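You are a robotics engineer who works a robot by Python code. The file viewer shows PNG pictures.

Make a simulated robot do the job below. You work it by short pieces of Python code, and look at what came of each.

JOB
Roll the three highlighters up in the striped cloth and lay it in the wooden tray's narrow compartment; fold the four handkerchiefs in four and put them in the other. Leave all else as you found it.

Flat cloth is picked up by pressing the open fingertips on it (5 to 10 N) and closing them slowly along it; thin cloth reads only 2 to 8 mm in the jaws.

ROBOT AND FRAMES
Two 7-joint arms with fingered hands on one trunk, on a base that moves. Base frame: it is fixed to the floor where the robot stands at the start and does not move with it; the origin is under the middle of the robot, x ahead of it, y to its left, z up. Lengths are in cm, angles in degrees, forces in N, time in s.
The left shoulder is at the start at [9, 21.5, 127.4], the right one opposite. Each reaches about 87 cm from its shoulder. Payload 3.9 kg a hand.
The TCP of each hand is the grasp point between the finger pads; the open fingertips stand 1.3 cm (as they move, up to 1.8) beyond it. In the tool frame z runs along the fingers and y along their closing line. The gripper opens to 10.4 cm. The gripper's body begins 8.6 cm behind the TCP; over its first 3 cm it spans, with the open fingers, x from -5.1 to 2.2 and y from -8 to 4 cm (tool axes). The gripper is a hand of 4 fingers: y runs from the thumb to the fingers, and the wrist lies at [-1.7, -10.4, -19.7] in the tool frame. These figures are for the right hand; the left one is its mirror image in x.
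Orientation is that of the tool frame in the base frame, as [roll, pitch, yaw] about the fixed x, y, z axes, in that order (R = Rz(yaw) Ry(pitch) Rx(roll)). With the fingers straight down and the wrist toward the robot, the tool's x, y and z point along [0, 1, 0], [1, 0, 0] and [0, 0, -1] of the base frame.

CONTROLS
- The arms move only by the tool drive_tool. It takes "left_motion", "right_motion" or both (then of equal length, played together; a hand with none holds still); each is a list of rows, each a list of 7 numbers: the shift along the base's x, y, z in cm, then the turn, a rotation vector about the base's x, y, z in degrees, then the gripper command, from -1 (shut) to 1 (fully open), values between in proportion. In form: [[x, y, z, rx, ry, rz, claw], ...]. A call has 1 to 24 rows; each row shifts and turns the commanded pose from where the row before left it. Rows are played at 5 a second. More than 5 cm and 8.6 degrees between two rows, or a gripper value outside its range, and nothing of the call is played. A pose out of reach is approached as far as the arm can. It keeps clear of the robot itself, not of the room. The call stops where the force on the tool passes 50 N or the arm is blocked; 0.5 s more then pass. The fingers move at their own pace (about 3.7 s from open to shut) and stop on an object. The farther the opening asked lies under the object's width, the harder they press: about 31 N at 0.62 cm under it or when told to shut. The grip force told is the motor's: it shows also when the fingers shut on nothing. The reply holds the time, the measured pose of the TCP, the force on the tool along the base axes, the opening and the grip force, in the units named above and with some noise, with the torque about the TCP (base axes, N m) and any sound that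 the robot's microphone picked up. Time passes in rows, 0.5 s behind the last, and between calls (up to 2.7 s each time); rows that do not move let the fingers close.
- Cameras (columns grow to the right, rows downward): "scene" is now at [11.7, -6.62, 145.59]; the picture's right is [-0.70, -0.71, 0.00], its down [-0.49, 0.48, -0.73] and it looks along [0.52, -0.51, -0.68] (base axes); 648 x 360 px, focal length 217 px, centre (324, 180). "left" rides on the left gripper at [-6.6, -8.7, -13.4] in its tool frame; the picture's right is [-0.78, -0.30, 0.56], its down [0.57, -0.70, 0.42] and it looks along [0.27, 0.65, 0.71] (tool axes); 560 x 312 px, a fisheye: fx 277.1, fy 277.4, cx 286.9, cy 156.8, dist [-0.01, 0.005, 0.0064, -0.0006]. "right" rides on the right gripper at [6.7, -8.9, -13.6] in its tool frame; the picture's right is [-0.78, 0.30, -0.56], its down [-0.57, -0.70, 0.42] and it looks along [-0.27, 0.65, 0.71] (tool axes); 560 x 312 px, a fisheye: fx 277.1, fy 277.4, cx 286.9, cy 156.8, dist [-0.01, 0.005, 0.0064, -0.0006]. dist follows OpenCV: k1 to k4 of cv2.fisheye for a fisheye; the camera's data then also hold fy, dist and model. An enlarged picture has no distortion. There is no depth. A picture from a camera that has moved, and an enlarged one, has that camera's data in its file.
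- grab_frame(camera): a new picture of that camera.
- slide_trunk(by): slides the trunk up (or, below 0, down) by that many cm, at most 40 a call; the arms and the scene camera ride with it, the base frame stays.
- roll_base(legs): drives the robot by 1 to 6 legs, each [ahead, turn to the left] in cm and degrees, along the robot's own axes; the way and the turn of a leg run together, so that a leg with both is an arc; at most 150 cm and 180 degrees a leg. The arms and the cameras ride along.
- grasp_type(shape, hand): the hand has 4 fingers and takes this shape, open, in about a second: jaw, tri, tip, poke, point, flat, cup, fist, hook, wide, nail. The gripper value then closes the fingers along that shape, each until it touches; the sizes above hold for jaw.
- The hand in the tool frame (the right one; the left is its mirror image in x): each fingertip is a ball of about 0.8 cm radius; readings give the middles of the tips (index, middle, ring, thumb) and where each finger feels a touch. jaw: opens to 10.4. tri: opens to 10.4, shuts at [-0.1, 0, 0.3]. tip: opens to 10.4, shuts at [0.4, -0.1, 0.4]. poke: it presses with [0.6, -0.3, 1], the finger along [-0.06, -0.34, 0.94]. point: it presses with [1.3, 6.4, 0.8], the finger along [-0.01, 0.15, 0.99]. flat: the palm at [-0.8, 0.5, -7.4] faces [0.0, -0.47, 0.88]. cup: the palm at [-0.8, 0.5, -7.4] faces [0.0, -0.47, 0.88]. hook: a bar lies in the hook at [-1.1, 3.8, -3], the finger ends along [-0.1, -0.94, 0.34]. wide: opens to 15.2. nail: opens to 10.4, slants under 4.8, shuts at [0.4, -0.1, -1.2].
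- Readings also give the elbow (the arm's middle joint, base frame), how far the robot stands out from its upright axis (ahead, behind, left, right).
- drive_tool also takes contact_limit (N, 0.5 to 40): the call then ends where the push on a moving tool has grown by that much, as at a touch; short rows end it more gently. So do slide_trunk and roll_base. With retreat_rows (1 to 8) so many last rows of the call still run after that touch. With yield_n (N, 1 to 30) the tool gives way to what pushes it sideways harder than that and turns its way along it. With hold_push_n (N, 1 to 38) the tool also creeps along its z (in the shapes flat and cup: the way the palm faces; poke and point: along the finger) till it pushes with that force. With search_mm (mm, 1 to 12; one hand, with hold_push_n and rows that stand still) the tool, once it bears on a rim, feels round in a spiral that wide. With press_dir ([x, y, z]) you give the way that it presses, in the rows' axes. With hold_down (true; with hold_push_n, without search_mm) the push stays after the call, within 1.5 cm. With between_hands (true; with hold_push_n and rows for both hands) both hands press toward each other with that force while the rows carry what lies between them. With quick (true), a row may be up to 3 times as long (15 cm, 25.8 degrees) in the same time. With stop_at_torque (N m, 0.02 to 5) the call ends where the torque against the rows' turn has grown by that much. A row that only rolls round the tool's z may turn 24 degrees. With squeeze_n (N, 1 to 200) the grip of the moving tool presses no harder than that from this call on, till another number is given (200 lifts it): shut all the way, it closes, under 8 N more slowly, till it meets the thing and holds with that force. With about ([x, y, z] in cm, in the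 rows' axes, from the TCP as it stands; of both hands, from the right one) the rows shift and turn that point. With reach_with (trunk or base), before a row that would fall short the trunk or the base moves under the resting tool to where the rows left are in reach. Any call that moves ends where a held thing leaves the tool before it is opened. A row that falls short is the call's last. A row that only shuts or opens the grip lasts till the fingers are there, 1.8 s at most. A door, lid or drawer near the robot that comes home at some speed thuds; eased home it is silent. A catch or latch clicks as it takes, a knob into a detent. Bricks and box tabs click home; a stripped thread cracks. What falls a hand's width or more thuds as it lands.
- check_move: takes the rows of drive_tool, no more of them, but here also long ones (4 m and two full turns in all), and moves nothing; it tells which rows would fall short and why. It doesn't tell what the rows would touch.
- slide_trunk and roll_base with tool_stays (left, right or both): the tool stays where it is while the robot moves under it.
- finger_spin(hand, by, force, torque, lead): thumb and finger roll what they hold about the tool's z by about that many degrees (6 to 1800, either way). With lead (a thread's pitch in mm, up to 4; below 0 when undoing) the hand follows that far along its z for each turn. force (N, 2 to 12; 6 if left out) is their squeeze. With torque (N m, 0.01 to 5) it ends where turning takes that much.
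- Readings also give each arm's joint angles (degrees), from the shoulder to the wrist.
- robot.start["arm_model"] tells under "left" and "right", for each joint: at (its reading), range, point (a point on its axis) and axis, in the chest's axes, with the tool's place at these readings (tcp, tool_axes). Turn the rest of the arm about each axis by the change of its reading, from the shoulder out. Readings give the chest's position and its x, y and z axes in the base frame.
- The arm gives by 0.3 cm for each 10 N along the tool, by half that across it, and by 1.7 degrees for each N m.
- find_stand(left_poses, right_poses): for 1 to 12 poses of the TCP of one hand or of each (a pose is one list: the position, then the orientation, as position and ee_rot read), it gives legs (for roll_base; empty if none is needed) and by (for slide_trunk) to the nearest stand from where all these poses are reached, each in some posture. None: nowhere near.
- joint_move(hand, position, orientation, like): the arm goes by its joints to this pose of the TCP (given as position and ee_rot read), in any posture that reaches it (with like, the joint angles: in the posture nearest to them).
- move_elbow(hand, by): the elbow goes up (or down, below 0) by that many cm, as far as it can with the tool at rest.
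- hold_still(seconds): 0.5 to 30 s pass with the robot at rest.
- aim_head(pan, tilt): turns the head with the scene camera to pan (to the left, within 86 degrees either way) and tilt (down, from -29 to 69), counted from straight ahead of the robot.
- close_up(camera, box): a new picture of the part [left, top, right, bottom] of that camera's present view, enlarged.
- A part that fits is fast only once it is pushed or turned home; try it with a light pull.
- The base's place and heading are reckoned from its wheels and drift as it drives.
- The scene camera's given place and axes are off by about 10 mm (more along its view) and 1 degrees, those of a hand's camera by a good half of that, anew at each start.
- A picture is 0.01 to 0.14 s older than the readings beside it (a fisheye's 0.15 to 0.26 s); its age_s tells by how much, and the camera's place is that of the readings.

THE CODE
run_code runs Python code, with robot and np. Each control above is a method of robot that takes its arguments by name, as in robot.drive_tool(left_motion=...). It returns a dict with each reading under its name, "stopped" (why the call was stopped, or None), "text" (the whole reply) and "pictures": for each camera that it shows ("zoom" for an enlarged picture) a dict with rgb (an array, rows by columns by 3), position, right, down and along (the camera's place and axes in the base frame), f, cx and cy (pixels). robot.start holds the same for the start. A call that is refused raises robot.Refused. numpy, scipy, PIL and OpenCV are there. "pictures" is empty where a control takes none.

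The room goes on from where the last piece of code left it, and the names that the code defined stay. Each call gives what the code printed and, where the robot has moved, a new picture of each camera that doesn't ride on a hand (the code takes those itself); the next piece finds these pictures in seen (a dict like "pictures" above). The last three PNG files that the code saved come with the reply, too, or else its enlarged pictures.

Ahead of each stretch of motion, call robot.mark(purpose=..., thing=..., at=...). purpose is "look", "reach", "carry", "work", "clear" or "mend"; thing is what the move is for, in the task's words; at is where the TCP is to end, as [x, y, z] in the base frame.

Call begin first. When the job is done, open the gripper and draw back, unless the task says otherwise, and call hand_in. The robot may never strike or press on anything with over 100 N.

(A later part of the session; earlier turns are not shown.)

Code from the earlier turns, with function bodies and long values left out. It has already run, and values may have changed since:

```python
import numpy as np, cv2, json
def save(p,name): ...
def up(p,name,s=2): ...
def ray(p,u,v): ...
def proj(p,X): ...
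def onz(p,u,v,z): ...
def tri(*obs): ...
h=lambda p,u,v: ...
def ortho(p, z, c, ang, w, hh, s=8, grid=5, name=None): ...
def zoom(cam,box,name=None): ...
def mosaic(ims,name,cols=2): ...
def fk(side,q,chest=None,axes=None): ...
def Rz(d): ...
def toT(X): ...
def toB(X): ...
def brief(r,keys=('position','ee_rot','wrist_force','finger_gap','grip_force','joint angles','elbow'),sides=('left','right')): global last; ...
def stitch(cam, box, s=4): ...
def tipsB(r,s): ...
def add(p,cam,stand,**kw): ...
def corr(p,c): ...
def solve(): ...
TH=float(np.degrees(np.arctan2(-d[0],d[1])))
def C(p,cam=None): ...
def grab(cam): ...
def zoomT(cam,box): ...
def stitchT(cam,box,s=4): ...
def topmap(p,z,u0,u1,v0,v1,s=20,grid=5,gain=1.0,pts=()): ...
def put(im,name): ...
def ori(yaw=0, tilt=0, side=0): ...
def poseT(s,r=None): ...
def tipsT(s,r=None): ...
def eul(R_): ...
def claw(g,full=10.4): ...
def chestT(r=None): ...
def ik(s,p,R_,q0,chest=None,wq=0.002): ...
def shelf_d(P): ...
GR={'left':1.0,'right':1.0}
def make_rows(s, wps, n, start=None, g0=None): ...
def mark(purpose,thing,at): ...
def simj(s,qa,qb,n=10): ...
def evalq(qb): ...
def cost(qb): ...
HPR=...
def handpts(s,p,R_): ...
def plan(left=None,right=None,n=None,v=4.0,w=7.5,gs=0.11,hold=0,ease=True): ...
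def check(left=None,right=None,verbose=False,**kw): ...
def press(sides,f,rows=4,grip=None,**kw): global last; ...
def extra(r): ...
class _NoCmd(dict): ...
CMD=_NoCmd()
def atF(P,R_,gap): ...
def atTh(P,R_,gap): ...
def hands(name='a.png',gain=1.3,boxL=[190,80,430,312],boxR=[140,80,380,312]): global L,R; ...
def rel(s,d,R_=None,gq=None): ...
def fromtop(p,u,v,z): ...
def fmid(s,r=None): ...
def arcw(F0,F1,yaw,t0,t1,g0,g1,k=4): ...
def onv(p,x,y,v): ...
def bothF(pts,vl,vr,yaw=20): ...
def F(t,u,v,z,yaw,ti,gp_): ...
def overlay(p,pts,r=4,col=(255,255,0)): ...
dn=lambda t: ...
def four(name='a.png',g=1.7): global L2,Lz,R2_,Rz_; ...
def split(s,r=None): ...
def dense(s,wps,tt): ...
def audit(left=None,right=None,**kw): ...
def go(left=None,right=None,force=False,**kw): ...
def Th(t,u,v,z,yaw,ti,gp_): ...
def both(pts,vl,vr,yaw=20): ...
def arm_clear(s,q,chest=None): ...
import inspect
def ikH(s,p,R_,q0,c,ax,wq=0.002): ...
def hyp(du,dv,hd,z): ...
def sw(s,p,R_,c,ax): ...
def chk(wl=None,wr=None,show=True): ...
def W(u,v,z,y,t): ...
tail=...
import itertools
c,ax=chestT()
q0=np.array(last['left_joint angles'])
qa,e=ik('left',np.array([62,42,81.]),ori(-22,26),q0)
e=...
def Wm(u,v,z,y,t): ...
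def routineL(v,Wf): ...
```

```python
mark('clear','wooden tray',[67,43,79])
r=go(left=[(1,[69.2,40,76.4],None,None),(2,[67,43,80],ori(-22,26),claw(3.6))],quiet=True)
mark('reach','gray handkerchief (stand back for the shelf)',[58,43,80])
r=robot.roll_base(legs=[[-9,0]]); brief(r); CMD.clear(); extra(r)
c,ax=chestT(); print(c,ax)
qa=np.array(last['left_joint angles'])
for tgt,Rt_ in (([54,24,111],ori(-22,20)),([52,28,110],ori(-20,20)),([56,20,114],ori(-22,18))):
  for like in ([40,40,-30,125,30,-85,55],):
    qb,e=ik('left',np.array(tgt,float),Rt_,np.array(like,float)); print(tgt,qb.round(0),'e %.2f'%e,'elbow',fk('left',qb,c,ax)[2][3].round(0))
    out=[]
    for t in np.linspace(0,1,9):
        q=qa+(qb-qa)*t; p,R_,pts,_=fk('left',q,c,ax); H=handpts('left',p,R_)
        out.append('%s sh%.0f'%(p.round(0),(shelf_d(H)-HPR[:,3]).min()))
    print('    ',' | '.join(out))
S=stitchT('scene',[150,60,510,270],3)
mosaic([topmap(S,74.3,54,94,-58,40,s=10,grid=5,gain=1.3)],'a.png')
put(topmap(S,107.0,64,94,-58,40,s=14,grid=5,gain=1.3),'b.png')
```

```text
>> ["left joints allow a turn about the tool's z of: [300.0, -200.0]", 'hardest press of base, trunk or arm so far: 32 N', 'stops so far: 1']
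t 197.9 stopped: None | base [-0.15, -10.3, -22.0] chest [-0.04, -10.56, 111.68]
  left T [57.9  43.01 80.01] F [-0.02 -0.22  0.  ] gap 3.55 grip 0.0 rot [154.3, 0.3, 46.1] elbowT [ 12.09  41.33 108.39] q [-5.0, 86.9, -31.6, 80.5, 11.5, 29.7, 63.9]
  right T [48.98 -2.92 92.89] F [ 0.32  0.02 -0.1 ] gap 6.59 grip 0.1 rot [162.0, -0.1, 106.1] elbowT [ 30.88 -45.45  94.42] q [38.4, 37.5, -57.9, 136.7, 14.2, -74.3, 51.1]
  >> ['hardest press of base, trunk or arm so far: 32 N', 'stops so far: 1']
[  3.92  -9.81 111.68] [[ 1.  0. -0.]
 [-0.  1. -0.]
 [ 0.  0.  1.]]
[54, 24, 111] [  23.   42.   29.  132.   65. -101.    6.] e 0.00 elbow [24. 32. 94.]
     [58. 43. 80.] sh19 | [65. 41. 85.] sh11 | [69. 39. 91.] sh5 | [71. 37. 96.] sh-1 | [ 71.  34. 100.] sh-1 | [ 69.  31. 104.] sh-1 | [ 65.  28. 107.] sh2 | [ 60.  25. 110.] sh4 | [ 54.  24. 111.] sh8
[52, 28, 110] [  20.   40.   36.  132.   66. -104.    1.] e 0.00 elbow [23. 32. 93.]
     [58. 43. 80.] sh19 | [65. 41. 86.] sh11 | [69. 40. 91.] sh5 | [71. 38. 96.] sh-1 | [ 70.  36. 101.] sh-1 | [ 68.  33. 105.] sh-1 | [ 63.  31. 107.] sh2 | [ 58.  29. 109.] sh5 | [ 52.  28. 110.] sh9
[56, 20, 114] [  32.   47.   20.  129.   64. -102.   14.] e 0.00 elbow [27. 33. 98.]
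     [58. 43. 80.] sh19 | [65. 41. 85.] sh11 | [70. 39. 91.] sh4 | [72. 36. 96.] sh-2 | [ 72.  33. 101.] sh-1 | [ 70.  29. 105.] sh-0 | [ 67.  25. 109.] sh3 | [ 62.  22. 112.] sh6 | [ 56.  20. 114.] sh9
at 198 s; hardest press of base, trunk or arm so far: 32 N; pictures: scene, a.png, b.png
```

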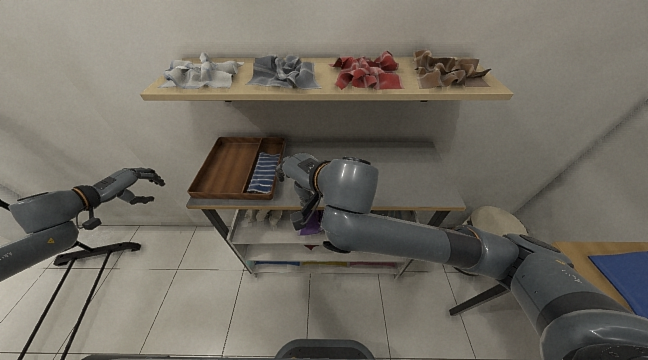

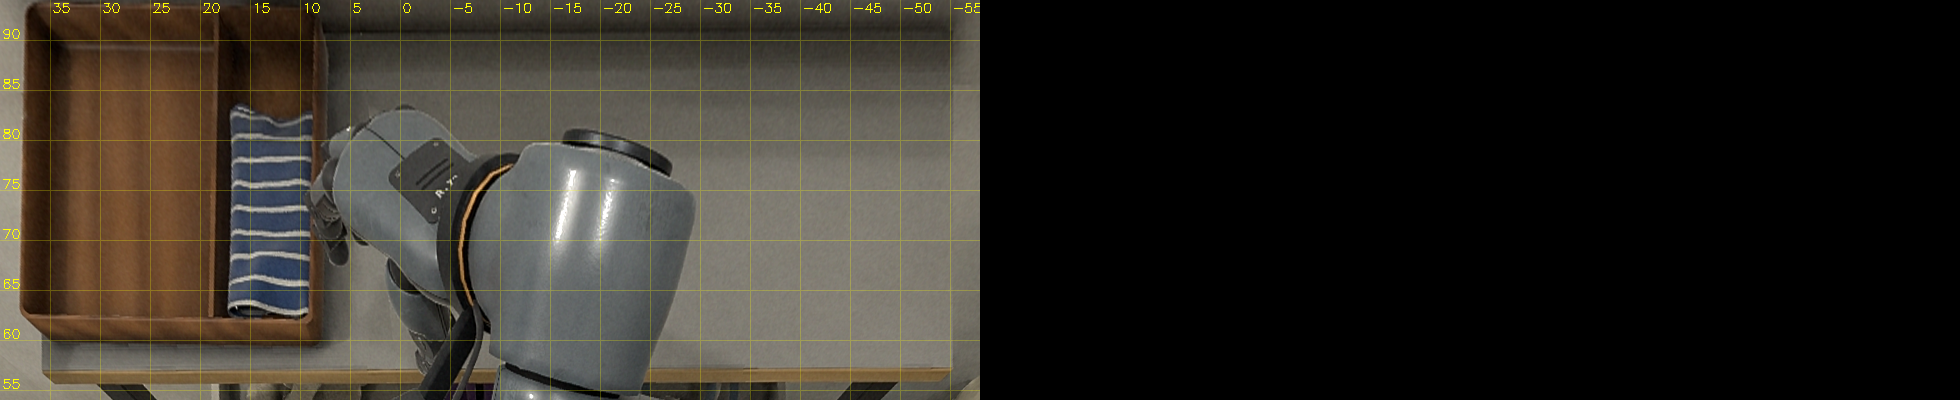

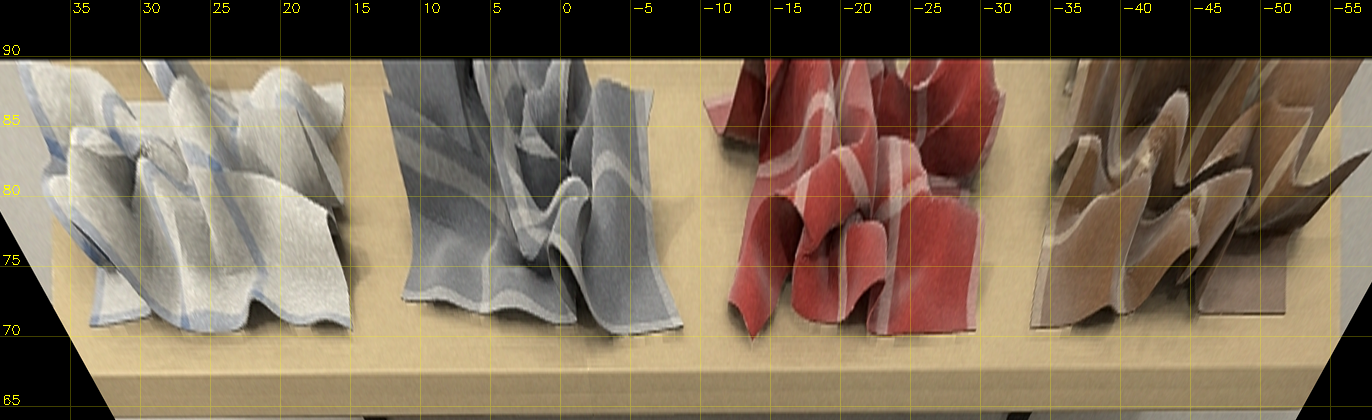

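```python
for tgt,Rt_ in (([54,38,93],ori(0,15)),([52,36,96],ori(-10,18)),([52,34,100],ori(-15,18)),([53,40,100],ori(-10,18))):
  for like in ([0,50,-10,110,40,-50,40],[10,35,-10,110,20,-50,45]):
    qb,e=ik('left',np.array(tgt,float),Rt_,np.array(like,float)); print(tgt,qb.round(0),'e %.2f'%e,'elbow',fk('left',qb,c,ax)[2][3].round(0))
    out=[]
    for t in np.linspace(0,1,7):
        q=qa+(qb-qa)*t; p,R_,pts,_=fk('left',q,c,ax); H=handpts('left',p,R_)
        out.append('%s sh%.0f'%(p.round(0),(shelf_d(H)-HPR[:,3]).min()))
    print('    ',' | '.join(out))
```

```text
[54, 38, 93] [-19.  57.  26. 124.  56. -60.  12.] e 0.00 elbow [ 6. 37. 97.]
     [58. 43. 80.] sh19 | [62. 42. 83.] sh15 | [64. 41. 85.] sh12 | [64. 41. 88.] sh9 | [62. 40. 90.] sh8 | [59. 39. 91.] sh8 | [54. 38. 93.] sh10
[54, 38, 93] [-12.  48.  27. 124.  53. -67.   7.] e 0.00 elbow [ 8. 35. 93.]
     [58. 43. 80.] sh19 | [63. 41. 83.] sh14 | [65. 41. 86.] sh11 | [65. 40. 88.] sh8 | [63. 40. 90.] sh7 | [59. 39. 92.] sh8 | [54. 38. 93.] sh10
[52, 36, 96] [-18.  52.  35. 128.  68. -65.  -1.] e 0.00 elbow [ 5. 36. 96.]
     [58. 43. 80.] sh19 | [63. 42. 84.] sh14 | [65. 41. 87.] sh10 | [64. 40. 90.] sh8 | [62. 39. 92.] sh7 | [58. 38. 94.] sh7 | [52. 36. 96.] sh11
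[52, 36, 96] [-11.  44.  35. 128.  63. -73.  -5.] e 0.00 elbow [ 8. 34. 92.]
     [58. 43. 80.] sh19 | [63. 41. 84.] sh13 | [66. 41. 87.] sh9 | [65. 40. 90.] sh7 | [63. 39. 92.] sh6 | [58. 37. 94.] sh7 | [52. 36. 96.] sh11
[52, 34, 100] [-12.  53.  37. 128.  73. -73.  -3.] e 0.00 elbow [ 8. 37. 96.]
     [58. 43. 80.] sh19 | [64. 42. 85.] sh13 | [66. 41. 89.] sh8 | [65. 40. 92.] sh5 | [63. 39. 95.] sh3 | [58. 36. 98.] sh5 | [ 52.  34. 100.] sh9
[52, 34, 100] [ -5.  45.  37. 128.  68. -81.  -5.] e 0.00 elbow [11. 34. 92.]
     [58. 43. 80.] sh19 | [64. 42. 85.] sh12 | [67. 41. 89.] sh7 | [66. 40. 93.] sh4 | [64. 38. 96.] sh2 | [59. 36. 98.] sh5 | [ 52.  34. 100.] sh9
[53, 40, 100] [-10.  55.  39. 120.  73. -72.  -6.] e 0.00 elbow [ 9. 37. 96.]
     [58. 43. 80.] sh19 | [64. 43. 85.] sh13 | [66. 44. 90.] sh9 | [66. 45. 93.] sh7 | [63. 44. 96.] sh6 | [59. 42. 98.] sh6 | [ 53.  40. 100.] sh9
[53, 40, 100] [ -3.  47.  39. 120.  68. -80.  -8.] e 0.00 elbow [12. 35. 93.]
     [58. 43. 80.] sh19 | [64. 43. 86.] sh12 | [67. 44. 90.] sh8 | [67. 44. 94.] sh6 | [64. 43. 96.] sh5 | [59. 42. 98.] sh6 | [ 53.  40. 100.] sh9
at 198 s; hardest press of base, trunk or arm so far: 32 N; pictures: none, as the robot has not moved
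```

```python
mark('reach','gray handkerchief',[52,36,96])
r=robot.joint_move(hand='left',position=[float(x) for x in toB([52,36,96])],orientation=[float(x) for x in eul(Rz(TH)@ori(-10,18))],like=[-14,48,35,128,65,-69,-3]) if False else None
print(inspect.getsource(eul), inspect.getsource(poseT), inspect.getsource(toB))
print(eul(poseT('left')[1]), last['left_ee_rot'], eul(Rz(TH)@poseT('left')[1]))
```

```text
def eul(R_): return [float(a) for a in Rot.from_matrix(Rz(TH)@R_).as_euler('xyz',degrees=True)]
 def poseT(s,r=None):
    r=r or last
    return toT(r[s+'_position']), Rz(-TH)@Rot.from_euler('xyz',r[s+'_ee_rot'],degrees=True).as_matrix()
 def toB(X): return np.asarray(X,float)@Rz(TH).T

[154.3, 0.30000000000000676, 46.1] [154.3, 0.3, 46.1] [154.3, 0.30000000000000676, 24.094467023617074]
at 198 s; hardest press of base, trunk or arm so far: 32 N; pictures: none, as the robot has not moved
```

```python
mark('reach','gray handkerchief',[52,36,96])
r=robot.joint_move(hand='left',position=[float(x) for x in toB([52,36,96])],orientation=eul(ori(-10,18)),like=[-14,48,35,128,65,-69,-3]); brief(r); CMD.clear(); extra(r)
def routL(v,v0=-28):
    return [W(58,(v+36)/2,110,-18,16),W(70,v+2,110.5,-22,15),W(70,v+2,106.2,-22,15),W(64.5,v+2,106.2,-22,15),W(66.8,v+1,106.6,-22,46),W(66,v+2,118,-22,45),W(63,v,132,-22,45),W(58,v0,118,-15,45),W(57,v0,101,-10,50),W(57,v0+29,82,10,40),W(57,v0+5,77,15,30),W(57,v0+12,80,0,25),W(57,v0+18,74.5,-22,25),W(56.3,v0+18,74,-22,46),W(52,v0+18,92,-22,46),W(78,v0+18,80,-22,40),W(56.3,v0+18,76,-22,40)]
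def routR(v,v0=-28):
    return [W(56,v/2-4,108,24,17),W(69,v-2,111,18,15),W(69,v-2,106.5,18,15),W(64.5,v-2,106.5,18,15),W(66.8,v-1,106.6,18,46),W(66,v-4,118,18,45),W(63,v-8,132,20,45),W(60,v0-26,118,30,45),W(62,v0-25,101,35,80),W(76,v0-17,101,45,95),W(82,v0,101,50,95),W(82,v0+29,82,55,45),W(82,v0+5,77,55,30),W(70,v0,82,40,30),W(57,v0+6,74.5,22,25),W(56.3,v0+6,74,22,46),W(52,v0+6,92,22,46),W(78,v0+6,80,22,40),W(56.3,v0+6,76,22,40)]
for vl,vr in ((9,-6),(31,17),(-15,-27),(-36,-49)):
    print(vl,end=' '); chk(wl=routL(vl)); print(vr,end=' '); chk(wr=routR(vr))
```

```text
t 200.3 stopped: None | base [-0.16, -10.29, -22.0] chest [-0.09, -10.54, 111.66]
  left T [51.99 36.07 95.99] F [ 0.15 -0.37  0.1 ] gap 3.55 grip 0.1 rot [162.0, 0.2, 58.0] elbowT [  3.26  38.1  100.  ] q [-26.2, 60.3, 35.6, 127.3, 72.2, -55.8, 1.9]
  right T [48.93 -2.92 92.91] F [ 0.09  0.04 -0.3 ] gap 6.59 grip 0.0 rot [161.9, -0.1, 106.2] elbowT [ 30.87 -45.47  94.28] q [38.4, 37.5, -57.9, 136.7, 14.3, -74.3, 51.1]
  >> ['hardest press of base, trunk or arm so far: 32 N', 'stops so far: 1']
9 left hand would fall short: row 9, 10, 11, 12, 13, 14, 15, 16, 17 (row 9: the arm would meet the other arm; short by 15.8 cm and 6.0 degrees; another posture of the arm reaches the last pose; with reach_with the robot looks for a place from which the rows are in reach)
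-6 right hand would fall short: row 12, 13 (row 12: the arm is stretched; short by 1.2 cm and 2.0 degrees; another posture of the arm reaches the last pose; with reach_with the robot looks for a place from which the rows are in reach)
31 left hand would fall short: row 9, 10, 11, 12, 13, 14, 15, 16, 17 (row 9: the arm would meet the other arm; short by 16.0 cm and 6.0 degrees; another posture of the arm reaches the last pose; with reach_with the robot looks for a place from which the rows are in reach)
17 right hand would fall short: row 12, 13 (row 12: the arm is stretched; short by 1.2 cm and 2.0 degrees; another posture of the arm reaches the last pose; with reach_with the robot looks for a place from which the rows are in reach)
-15 left hand would fall short: row 9, 10, 11, 12, 13, 14, 15, 16, 17 (row 9: the arm would meet the other arm; short by 11.7 cm and 5.0 degrees; another posture of the arm reaches the last pose; with reach_with the robot looks for a place from which the rows are in reach)
-27 right hand would fall short: row 12, 13 (row 12: the arm is stretched; short by 1.2 cm and 2.0 degrees; another posture of the arm reaches the last pose; with reach_with the robot looks for a place from which the rows are in reach)
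-36 left hand would fall short: row 5, 9, 10, 11, 12, 13, 14, 15, 16, 17 (row 5: the arm would meet the other arm; short by 0.6 cm and 8.0 degrees; another posture of the arm reaches the last pose; with reach_with the robot looks for a place from which the rows are in reach)
-49 right hand would fall short: row 12, 13 (row 12: the arm is stretched; short by 1.2 cm and 2.0 degrees; another posture of the arm reaches the last pose; with reach_with the robot looks for a place from which the rows are in reach)
at 200 s; hardest press of base, trunk or arm so far: 32 N; pictures: scene
```

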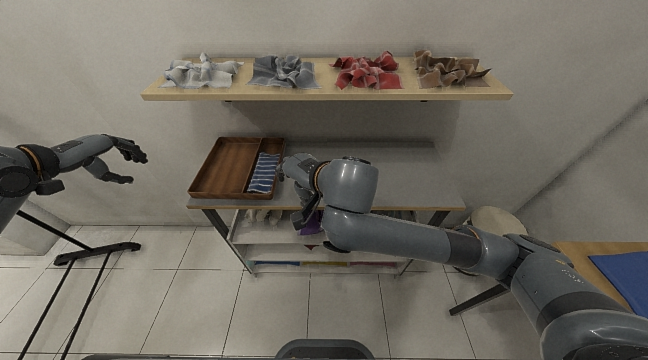

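```python
def rout(vl,vr,v0=-32,yl=15,yr=48):
    vm=(vl+vr)/2
    A=[(W(58,(vl+36)/2,110,-18,16),W(56,vr/2-8,108,24,17)),
     (W(70,vl+2,110.5,-22,15),W(69,vr-2,111,18,15)),
     (W(64.5,vl+2,106.2,-22,15),W(64.5,vr-2,106.5,18,15)),
     (W(66.8,vl+1,106.6,-22,46),W(66.8,vr-1,106.6,18,46)),
     (W(66,vm+11,118,-22,45),W(66,vm-11,118,18,45)),
     (W(63,vm+13,132,-22,45),W(63,vm-13,132,20,45)),
     (W(58,v0,118,-15,45),W(60,v0-26,118,30,45)),
     (W(57,v0,101,-10,50),W(62,v0-25,101,35,80)),
     (W(57,v0,101,-5,50),W(76,v0-17,101,45,95)),
     (W(57,v0,101,0,50),W(82,v0,101,yr,95)),
     (W(57,v0+29,82,yl,40),W(82,v0+29,82,yr,45)),
     (W(57,v0+5,77,yl,30),W(82,v0+5,77,yr,30)),
     (W(57,v0+14,80,0,25),W(70,v0-3,82,40,30)),
     (W(57,v0+18,74.5,-24,25),W(57,v0+6,74.5,24,25)),
     (W(56.3,v0+18,74,-24,46),W(56.3,v0+6,74,24,46)),
     (W(52,v0+18,92,-24,46),W(52,v0+6,92,24,46)),
     (W(78,v0+18,80,-24,40),W(78,v0+6,80,24,40)),
     (W(56.3,v0+18,76,-24,40),W(56.3,v0+6,76,24,40))]
    return [a for a,b in A],[b for a,b in A]
for vl,vr in ((9,-6),(31,17),(-15,-27),(-36,-49)):
    a,b=rout(vl,vr); print(vl,end=' ')
    try: chk(a,b)
    except Exception as e: print(e); chk(a[:14],b[:14])
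```

```text
9 right hand would fall short: row 9, 10 (row 9: the arm is stretched; short by 0.4 cm and 0.0 degrees; another posture of the arm reaches the last pose; with reach_with the robot looks for a place from which the rows are in reach)
31 right hand would fall short: row 9, 10 (row 9: the arm is stretched; short by 0.5 cm and 1.0 degrees; another posture of the arm reaches the last pose; with reach_with the robot looks for a place from which the rows are in reach)
-15 right hand would fall short: row 10 (row 10: the arm would meet the other arm; short by 15.8 cm and 2.0 degrees; another posture of the arm reaches the last pose; with reach_with the robot looks for a place from which the rows are in reach)
-36 right hand would fall short: row 9, 10 (row 9: the arm is stretched; short by 0.4 cm and 0.0 degrees; another posture of the arm reaches the last pose; with reach_with the robot looks for a place from which the rows are in reach)
at 200 s; hardest press of base, trunk or arm so far: 32 N; pictures: scene
```

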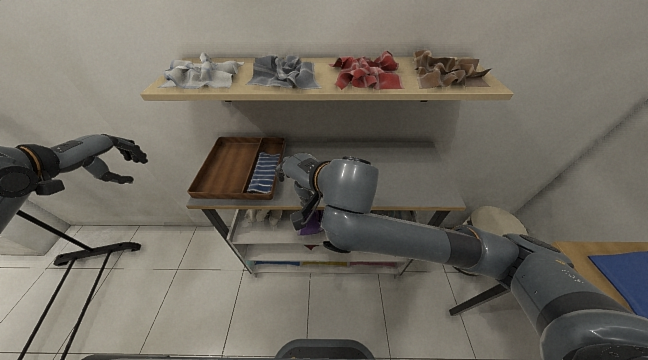

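```python
wl=[(1.2,[56.5,26,107],ori(-18,16),claw(6)),(2,[62,17,113],ori(-22,15),claw(8)),F(3,75.3,8.7,111.0,-22,15,9.2)]
wr=[(1.2,[55,-7,106],ori(24,17),claw(6.5)),(2,[61.5,-8.5,112.5],ori(19,15),claw(6.5)),F(3,73.0,-5.6,111.0,18,15,6.5)]
check(left=wl,right=wr)
mark('reach','gray handkerchief front corners',wl[-1][1])
r=go(left=wl,right=wr)
print(tipsT('left'),tipsT('right'))
L=zoomT('left',[180,20,480,312]); R=zoomT('right',[90,20,390,312])
mosaic([np.clip(x['rgb']*1.2,0,255).astype(np.uint8) for x in (L,R)],'a.png')
mosaic([topmap(L,107.05,62,82,-4,18,s=30,grid=2,gain=1.3),topmap(R,107.05,62,82,-14,8,s=30,grid=2,gain=1.3)],'b.png')
```

```text
rows 12
every row is in reach
left shelf clearance arm 18.0 hand 2.0; lowest body z 98.8; ikerr 0.00 q [ 57.  67. -31. 107.  68. -67.  27.] elbow [ 30.45  35.02 110.36] wrist [ 56.87  17.96 126.28]
right shelf clearance arm 17.5 hand 3.3; lowest body z 95.7; ikerr 0.00 q [ 69.  29. -39. 100.  36. -86.  46.] elbow [ 40.49 -37.81 106.5 ] wrist [ 55.22 -13.15 126.64]
hand-hand clearance 9.3
left rows 12 / 12 err [ 0.04 -0.11  0.04] rot err [-0.   -0.    0.21]
right rows 12 / 12 err [0.01 0.06 0.02] rot err [-0.13  0.06  0.11]
t 203.2 stopped: None | base [-0.16, -10.29, -22.0] chest [-0.1, -10.51, 111.65]
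  left T [ 70.35  10.6  110.04] F [-0.06 -0.13  0.1 ] gap 9.25 grip 0.1 rot [165.0, 0.0, 46.2] elbowT [ 30.12  35.36 111.5 ] q [58.6, 69.1, -33.8, 107.5, 68.8, -64.6, 28.0]
  right T [ 69.13  -6.8  110.37] F [ 0.58 -0.09 -0.1 ] gap 6.47 grip 0.0 rot [165.1, 0.1, 86.1] elbowT [ 40.53 -37.54 106.32] q [69.2, 28.2, -38.8, 99.3, 35.8, -86.6, 45.5]
  >> ["left joints allow a turn about the tool's z of: [110.0, -170.0]", "right joints allow a turn about the tool's z of: [120.0, -110.0]", 'hardest press of base, trunk or arm so far: 32 N', 'stops so far: 1']
[[ 74.71   7.53 111.04]
 [ 75.71   9.69 111.08]
 [ 76.34  11.89 111.35]
 [ 65.48  12.55 108.36]] [[ 72.66  -4.53 110.98]
 [ 73.28  -6.62 110.99]
 [ 73.92  -8.71 111.46]
 [ 65.39  -8.08 109.04]]
at 203 s; hardest press of base, trunk or arm so far: 32 N; pictures: scene, a.png, b.png
```

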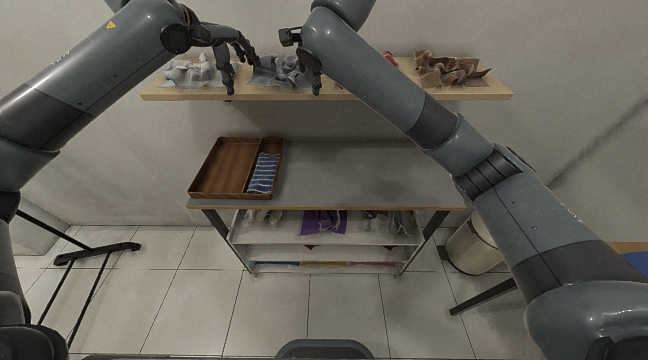

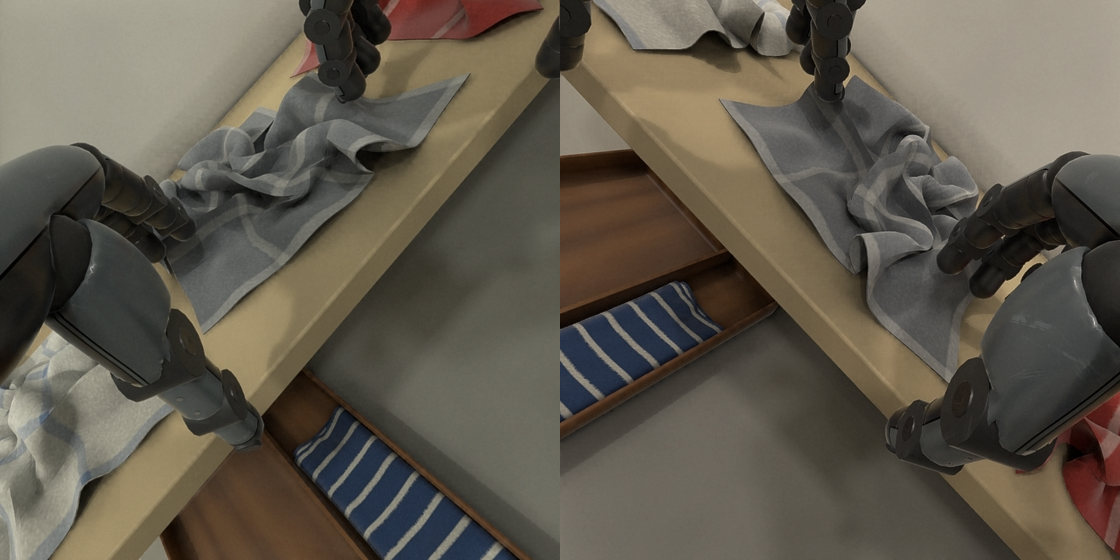

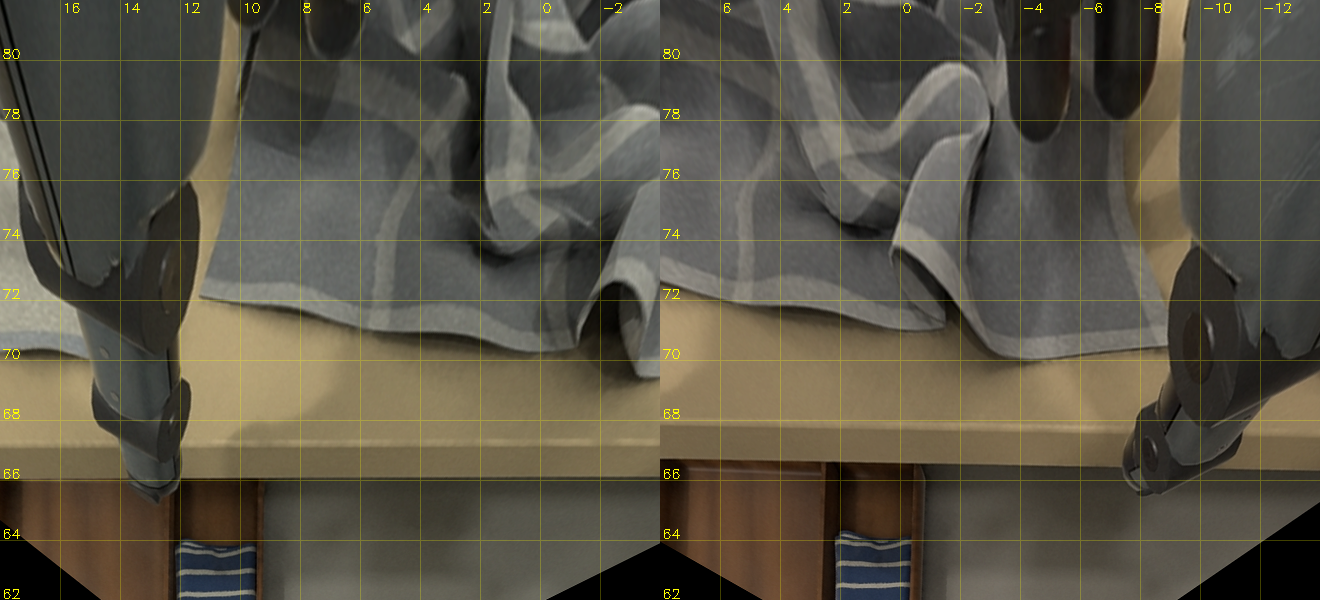

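```python
mark('reach','gray handkerchief front corners',atF([75.2,8.8,107.9],ori(-22,15),9.2))
r=go(left=[F(1,75.2,8.8,108.35,-22,15,9.2)],right=[F(1,73.2,-5.9,108.35,18,15,6.5)],n=3,quiet=True) if False else None
ONSHELF=True
r=go(left=[F(1,75.2,8.8,108.35,-22,15,9.2)],right=[F(1,73.2,-5.9,108.35,18,15,6.5)],n=3,quiet=True)
brief(r)
def drag(d,f=3,still=3,step=0.65,**kw):
    """press and drag; d: {side:[du,dv]}"""
    global last
    n=int(np.ceil(max(np.linalg.norm(x[:2]) for x in d.values())/step))+1; wt=np.ones(n); wt[0]=wt[-1]=.5; wt/=wt.sum(); out={}
    for s,x in d.items():
        rows=[[0,0,0,0,0,0,float(GR[s])]]*still
        rz=x[2] if len(x)>2 else 0
        rows=rows+[[*[float(a) for a in toB([x[0]*w_,x[1]*w_,0])],0,0,float(rz*w_),float(GR[s])] for w_ in wt]
        out[s+'_motion']=rows; CMD.pop(s,None)
    r=robot.drive_tool(**out,hold_push_n=f,press_dir=[0,0,-1],**kw); brief(r,sides=list(d)); extra(r)
    for s in d: print('  tips',s,tipsT(s).round(2).tolist())
    return r
mark('work','gray handkerchief: draw corners over the shelf edge',poseT('left')[0]+[-6.5,0,-.4])
r=drag({'left':[-6.5,0],'right':[-4.5,0]})
def edgeviews(z,e,vl,vr,g=1.3,du=8):
    global L,R
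    L=zoomT('left',[200,60,440,300]); R=zoomT('right',[135,60,375,300])
    mosaic([np.clip(x['rgb']*g,0,255).astype(np.uint8) for x in (L,R)],'a.png')
    mosaic([topmap(L,z,e-6,e+du,vl-8,vl+8,s=40,grid=1,gain=g),topmap(R,z,e-6,e+du,vr-8,vr+8,s=40,grid=1,gain=g)],'b.png')
edgeviews(107.05,67.5,9,-6)
```

```text
>> ["left joints allow a turn about the tool's z of: [120.0, -160.0]", "right joints allow a turn about the tool's z of: [60.0, -120.0]", 'hardest press of base, trunk or arm so far: 32 N', 'stops so far: 1']
t 204.3 stopped: None | base [-0.16, -10.3, -22.0] chest [-0.08, -10.53, 111.65]
  left T [ 70.26  10.87 107.28] F [-0.31 -0.56  0.1 ] gap 9.25 grip 0.1 rot [164.9, -0.1, 45.7] elbowT [ 29.28  35.88 110.4 ] q [54.6, 69.6, -33.9, 109.1, 67.1, -61.5, 27.9]
  right T [ 69.32  -7.2  107.68] F [ 0.35 -0.07 -0.2 ] gap 6.47 grip 0.0 rot [165.0, 0.1, 86.1] elbowT [ 39.83 -38.25 104.69] q [65.7, 28.7, -39.9, 100.7, 33.7, -84.4, 45.9]
t 207.6 stopped: None | base [-0.16, -10.29, -22.0] chest [-0.14, -10.51, 111.65]
  left T [ 63.71  10.83 106.66] F [ 0.73 -0.46  3.4 ] gap 9.14 grip 0.2 rot [164.5, -0.2, 45.6] elbowT [ 24.1   38.84 111.39] q [43.8, 79.9, -26.6, 124.2, 67.7, -59.0, 35.0]
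  right T [ 64.76  -7.2  107.55] F [0.96 0.28 2.8 ] gap 6.4 grip 0.1 rot [164.7, 0.2, 86.1] elbowT [ 39.14 -39.44 103.21] q [62.2, 29.9, -39.6, 110.9, 31.9, -89.9, 49.5]
  >> ['hardest press of base, trunk or arm so far: 32 N', 'stops so far: 1']
  tips left [[68.03, 7.72, 107.7], [69.05, 9.86, 107.75], [69.7, 12.06, 108.03], [58.88, 12.83, 104.93]]
  tips right [[68.28, -4.93, 108.19], [68.82, -7.09, 108.3], [69.53, -9.11, 108.67], [61.02, -8.48, 106.19]]
at 208 s; hardest press of base, trunk or arm so far: 32 N; pictures: scene, a.png, b.png
```

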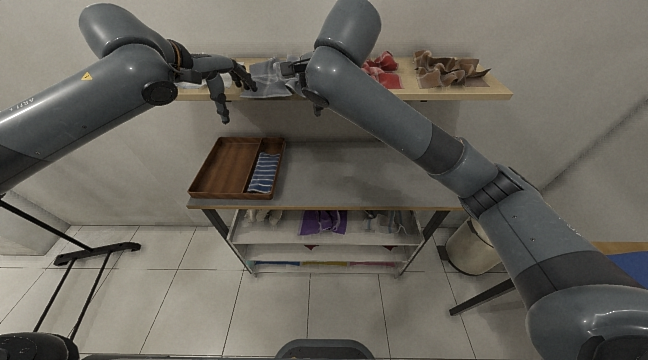

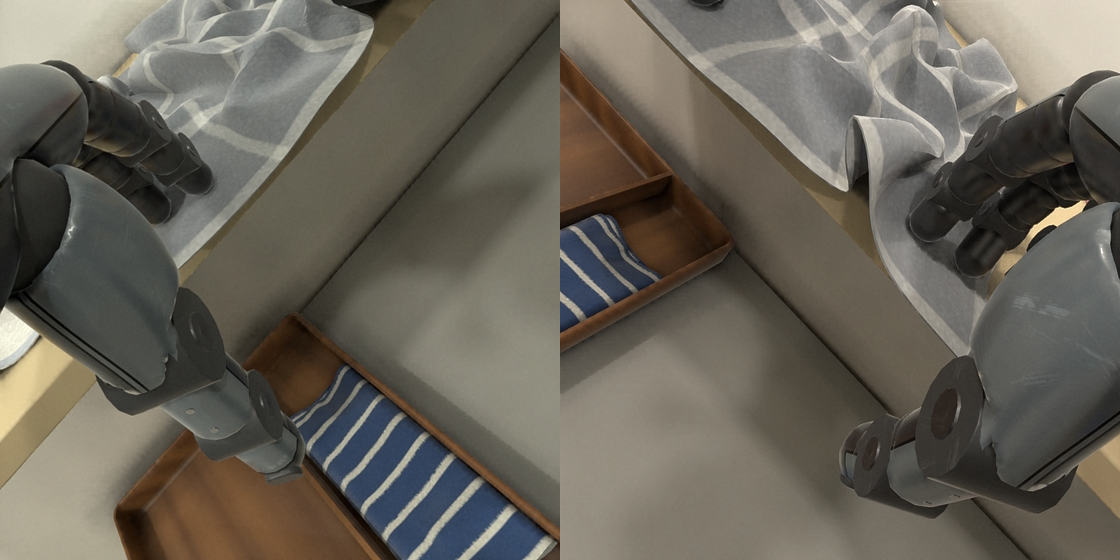

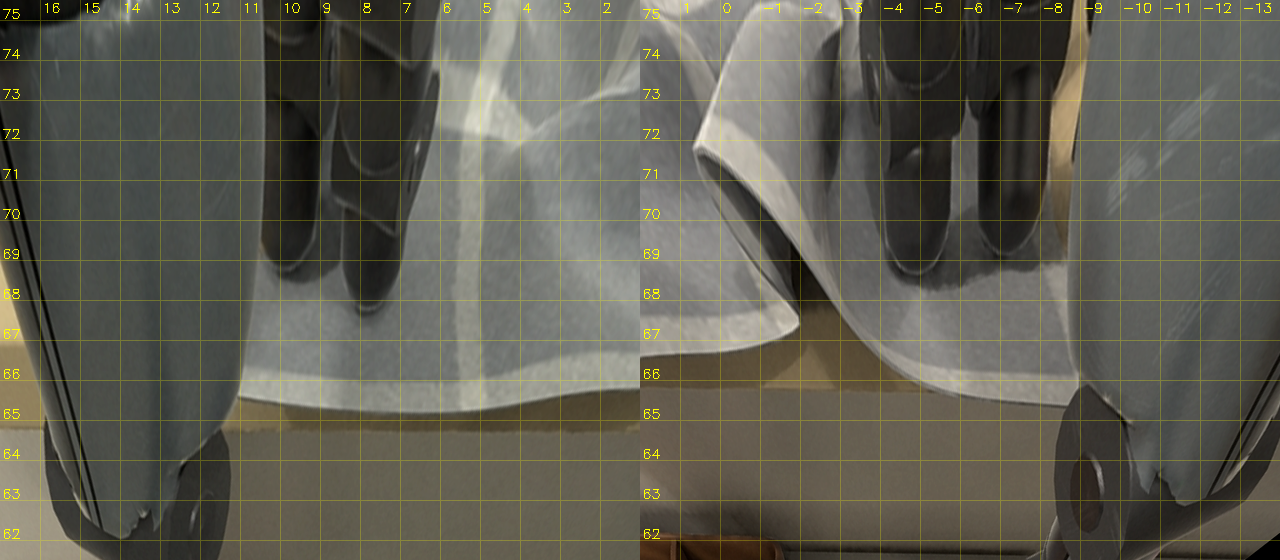

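```python
def zat(cam,X,half=45):
    p=grab(cam); x,y=proj(p,np.array(X,float)); H,W_=p['rgb'].shape[:2]
    x=np.clip(x,half,W_-half); y=np.clip(y,half,H-half)
    return zoomT(cam,[int(x-half),int(y-half),int(x+half),int(y+half)])
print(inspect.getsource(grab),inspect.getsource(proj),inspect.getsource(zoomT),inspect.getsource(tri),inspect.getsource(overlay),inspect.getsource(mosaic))
Ra=zat('right',[66.5,10,107]); La=zat('left',[66.5,-8,107])
mosaic([np.clip(x['rgb']*1.3,0,255).astype(np.uint8) for x in (Ra,La)],'a.png')
```

```text
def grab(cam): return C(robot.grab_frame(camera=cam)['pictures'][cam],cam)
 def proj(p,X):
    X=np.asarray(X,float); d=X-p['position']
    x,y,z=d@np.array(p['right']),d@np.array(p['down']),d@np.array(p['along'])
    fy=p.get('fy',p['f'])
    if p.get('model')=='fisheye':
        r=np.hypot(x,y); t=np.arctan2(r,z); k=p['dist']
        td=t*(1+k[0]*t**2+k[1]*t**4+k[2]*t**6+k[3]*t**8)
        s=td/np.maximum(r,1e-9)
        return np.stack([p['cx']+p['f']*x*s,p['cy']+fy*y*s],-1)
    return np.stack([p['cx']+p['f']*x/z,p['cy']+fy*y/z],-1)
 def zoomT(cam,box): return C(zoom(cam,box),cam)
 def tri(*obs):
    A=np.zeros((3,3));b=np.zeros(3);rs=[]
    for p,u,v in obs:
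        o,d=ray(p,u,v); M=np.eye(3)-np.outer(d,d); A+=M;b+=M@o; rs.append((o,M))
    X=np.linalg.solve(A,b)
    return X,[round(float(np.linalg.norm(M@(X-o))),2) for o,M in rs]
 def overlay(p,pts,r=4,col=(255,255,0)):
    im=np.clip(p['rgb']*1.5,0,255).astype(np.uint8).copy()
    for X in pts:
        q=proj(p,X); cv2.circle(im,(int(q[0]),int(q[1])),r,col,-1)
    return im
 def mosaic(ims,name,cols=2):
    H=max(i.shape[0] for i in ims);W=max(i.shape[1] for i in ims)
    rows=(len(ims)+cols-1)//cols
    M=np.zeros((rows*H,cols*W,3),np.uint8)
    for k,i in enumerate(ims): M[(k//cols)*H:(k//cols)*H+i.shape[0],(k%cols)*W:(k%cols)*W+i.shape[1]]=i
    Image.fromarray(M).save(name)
at 208 s; hardest press of base, trunk or arm so far: 32 N; pictures: a.png
```

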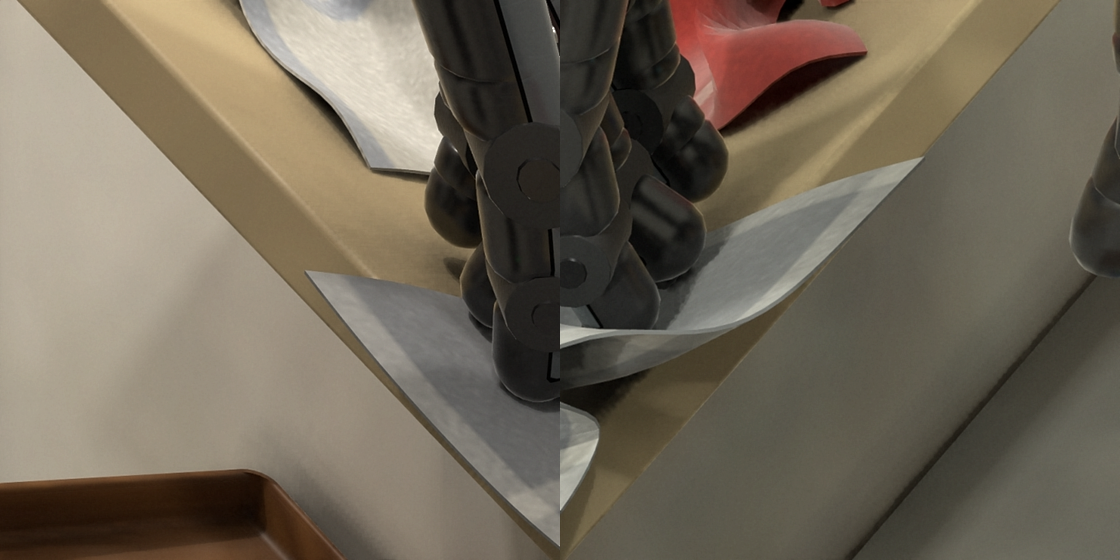

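```python
print('L corner from R cam',onz(Ra,306,271,107.35),onz(Ra,306,271,107.1),'edge top',onz(Ra,305,205,107.3),onz(Ra,105,0,107.3),'edge bottom',onz(Ra,300,282,105.7))
print('R corner from L cam',onz(La,362,157,106.9),onz(La,362,157,106.6),'edge top',onz(La,290,148,106.85),onz(La,425,0,106.85),'edge bottom',onz(La,380,132,105.25))
print(Ra['position'],La['position'])
```

```text
L corner from R cam [ 66.24  10.51 107.35] [ 66.58  10.86 107.1 ] edge top [ 67.81  12.6  107.3 ] [ 67.82  18.28 107.3 ] edge bottom [ 68.04  12.43 105.7 ]
R corner from L cam [ 64.85  -8.82 106.9 ] [ 65.26  -9.33 106.6 ] edge top [ 67.01  -9.78 106.85] [ 66.9  -14.04 106.85] edge bottom [ 67.24 -12.39 105.25]
[ 51.63  -4.57 118.2 ] [ 49.1   10.38 118.27]
at 208 s; hardest press of base, trunk or arm so far: 32 N; pictures: none, as the robot has not moved
```

```python
r=drag({'left':[-0.45,0]},still=0)
def pinch_wps(e,zt,v,yaw,lift=0.5,depth=0.0):
    vf=v+3.0*np.sin(np.radians(yaw))
    pre=[F(1,e+1.1,vf,zt+0.8+lift,yaw,46,2.6)]
    th=[Th(.8,e-1.15,v,zt-1.7,yaw,46,2.6),Th(2,e-1.15,v,zt-0.5,yaw,44,1.3),Th(3,e-1.25,v,zt+0.3,yaw,42,0)]
    return pre,th
def liftwp(s,t,dz):
    p,R_=poseT(s); return (t,p+[0,0,dz],None,None)
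EL,ER,ZL,ZR=67.15,67.6,106.9,107.35
pl,tl=pinch_wps(EL,ZL,9.9,-22); pr,tr=pinch_wps(ER,ZR,-7.4,18)
def prepath(s,e,zt,v,yaw,g0,ti0,lift=0.55):
    f0=fmid(s); vf=v+3.0*np.sin(np.radians(yaw)); f1=np.array([e+1.1,vf,zt+0.8+lift]); out=[]
    for t in (0.15,0.4,0.7,1.0):
        f=f0+(f1-f0)*t; f[2]=f1[2]+(0.15 if t<1 else 0)
        out.append(F(t,*f,yaw,ti0+(46-ti0)*t,g0+(2.6-g0)*t))
    return out
print(fmid('left'),fmid('right'))
wl=prepath('left',EL,ZL,9.9,-22,9.2,15); wr=prepath('right',ER,ZR,-7.4,18,6.5,15)
check(left=wl,right=wr)
mark('reach','gray handkerchief corners',tl[-1][1])
r=go(left=wl,right=wr,gs=0.1)
print(tipsT('left'),tipsT('right'))
Ra=zat('right',[66.5,10,107]); La=zat('left',[66.5,-8,107]); L=zat('left',[66.5,10,107],60); R=zat('right',[66.5,-8,107],60)
mosaic([np.clip(x['rgb']*1.3,0,255).astype(np.uint8) for x in (Ra,La,L,R)],'a.png')
```

```text
t 208.6 stopped: None | base [-0.16, -10.29, -22.0] chest [-0.22, -10.51, 111.68]
  left T [ 63.18  10.78 106.65] F [0.33 0.24 4.2 ] gap 9.21 grip 0.0 rot [164.5, -0.3, 45.6] elbowT [ 23.72  39.02 111.62] q [43.0, 80.7, -26.0, 125.2, 67.9, -58.8, 35.5]
  >> ['hardest press of base, trunk or arm so far: 32 N', 'stops so far: 1']
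  tips left [[67.67, 7.66, 107.73], [68.52, 9.81, 107.74], [69.17, 12.0, 108.02], [58.35, 12.78, 104.92]]
[ 68.09   8.73 107.74] [ 68.43  -5.99 108.28]
rows 13
every row is in reach
left shelf clearance arm 17.0 hand -0.1; lowest body z 105.5; ikerr 0.00 q [ 19.  64. -17. 126.  23. -33.  48.] elbow [ 20.59  37.58 100.44] wrist [ 47.37  19.03 113.14]
right shelf clearance arm 17.5 hand 0.8; lowest body z 106.0; ikerr 0.00 q [ 47.  33. -46. 116.  -7. -62.  61.] elbow [ 34.34 -42.82  96.88] wrist [ 47.16 -15.24 113.6 ]
hand-hand clearance 9.2
left rows 14 / 14 err [ 0.16  0.06 -0.16] rot err [-0.22  0.52  0.1 ]
right rows 14 / 14 err [ 0.09  0.05 -0.27] rot err [ 0.25  0.19 -0.09]
t 211.9 stopped: None | base [-0.16, -10.29, -22.0] chest [-0.11, -10.52, 111.64]
  left T [ 66.74   9.51 106.84] F [-0.33 -0.24  0.3 ] gap 2.55 grip 0.1 rot [134.4, 0.4, 46.1] elbowT [ 20.72  37.83 101.  ] q [19.4, 65.7, -18.0, 125.8, 22.5, -33.0, 49.3]
  right T [ 67.07  -6.98 107.18] F [0.11 0.26 0.  ] gap 2.92 grip 3.7 rot [134.1, -0.3, 85.9] elbowT [ 34.4  -42.63  96.6 ] q [46.3, 32.8, -46.0, 115.8, -6.9, -62.3, 60.8]
  >> ["left joints allow a turn about the tool's z of: [30.0, -100.0]", "right joints allow a turn about the tool's z of: [100.0, -70.0]", 'hardest press of base, trunk or arm so far: 32 N', 'stops so far: 1']
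[[ 67.97   8.17 107.87]
 [ 68.76   9.94 107.97]
 [ 69.23  11.84 108.4 ]
 [ 65.55  10.04 105.11]] [[ 68.56  -5.54 108.5 ]
 [ 69.25  -7.36 108.57]
 [ 69.44  -9.43 108.72]
 [ 65.87  -7.29 105.61]]
at 212 s; hardest press of base, trunk or arm so far: 32 N; pictures: scene, a.png
```

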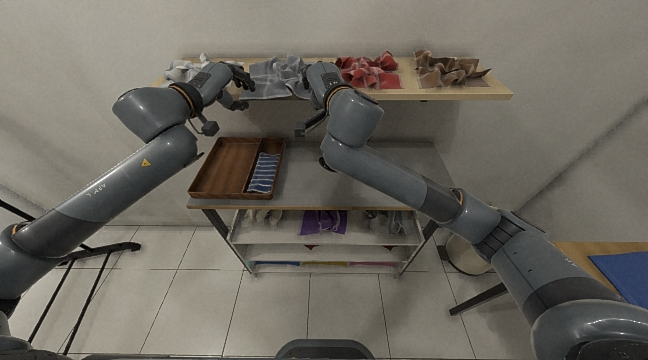

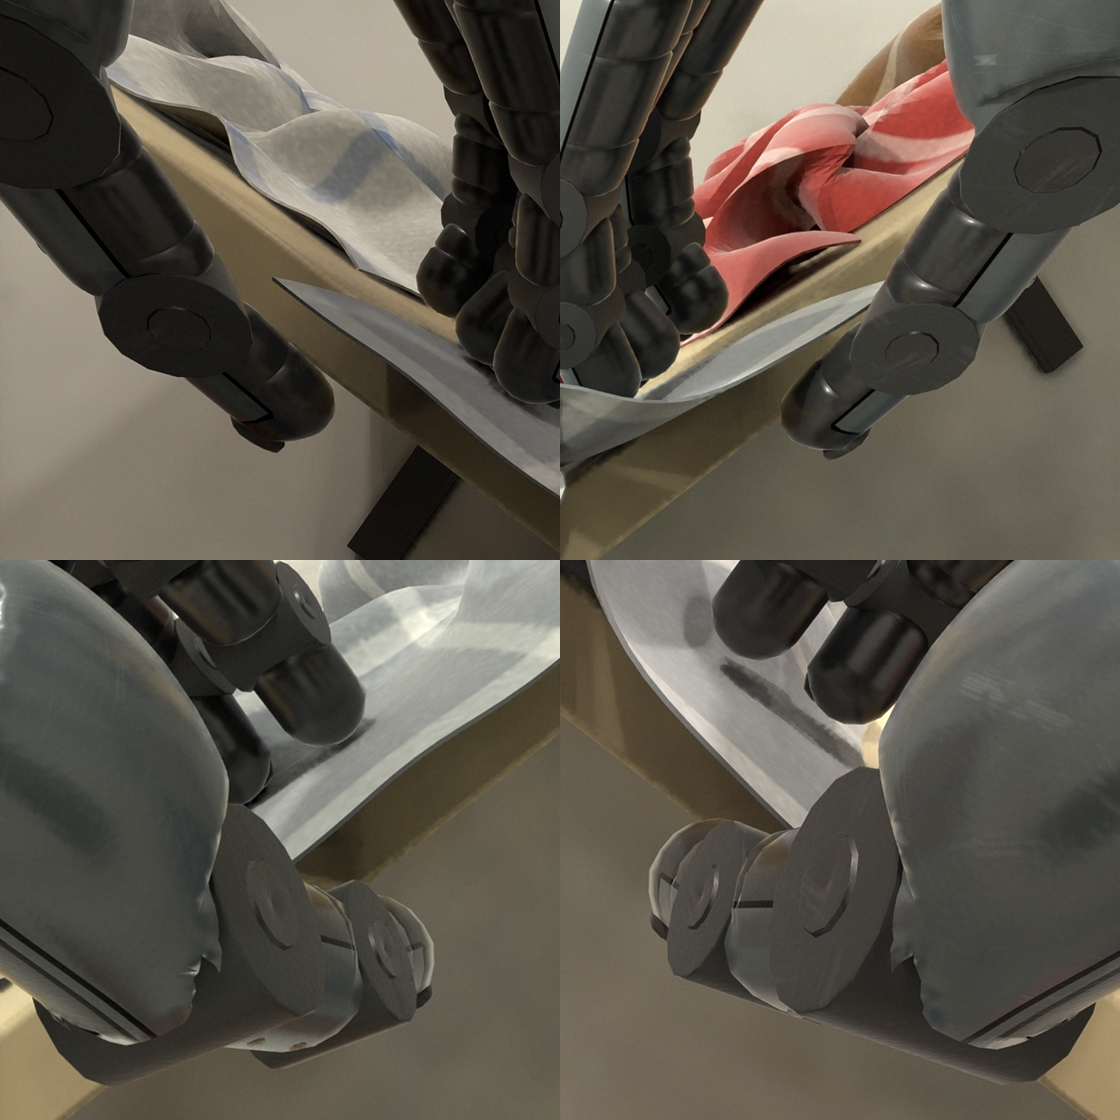

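```python
mark('reach','gray handkerchief corners',tl[-1][1])
r=go(left=tl,right=tr,n=11,hold=2,squeeze_n=15)
print(tipsT('left'),tipsT('right'))
def cornerviews(Xl,Xr,name='a.png',g=1.3):
    global Ra,La,L,R
    Ra=zat('right',Xl); La=zat('left',Xr); L=zat('left',Xl,60); R=zat('right',Xr,60)
    mosaic([np.clip(x['rgb']*g,0,255).astype(np.uint8) for x in (Ra,La,L,R)],name)
cornerviews(poseT('left')[0],poseT('right')[0])
```

```text
left rows 13 / 13 err [-0.12 -0.02  0.12] rot err [ 0.3  -0.34  0.  ]
right rows 13 / 13 err [-0.02  0.03  0.06] rot err [ 0.32 -0.   -0.09]
t 215.0 stopped: None | base [-0.16, -10.3, -22.0] chest [-0.14, -10.52, 111.66]
  left T [ 66.19   9.71 108.1 ] F [ 0.09 -0.5   2.9 ] gap 0.0 grip 15.2 rot [137.8, -0.4, 46.0] elbowT [ 20.98  38.79 103.98] q [22.6, 71.2, -18.3, 127.2, 29.7, -35.8, 48.6]
  right T [ 66.75  -7.23 108.49] F [0.46 0.19 0.2 ] gap 0.0 grip 14.9 rot [137.9, -0.3, 85.9] elbowT [ 35.49 -42.71  98.29] q [49.9, 33.8, -44.9, 117.0, 0.9, -67.1, 58.5]
  >> ['left_mean force: [-0.16, -0.34, 1.58]', 'right_mean force: [0.49, -0.01, 0.29]', "left joints allow a turn about the tool's z of: [20.0, -90.0]", "right joints allow a turn about the tool's z of: [90.0, -250.0]", 'hardest press of base, trunk or arm so far: 32 N', 'stops so far: 1']
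[[ 66.31   8.79 107.94]
 [ 67.26  10.48 107.93]
 [ 67.21  12.43 108.12]
 [ 65.86   9.92 107.21]] [[ 67.03  -6.49 108.48]
 [ 67.56  -8.11 108.41]
 [ 67.73  -9.94 108.55]
 [ 66.56  -7.42 107.77]]
at 215 s; hardest press of base, trunk or arm so far: 32 N; pictures: scene, a.png
```

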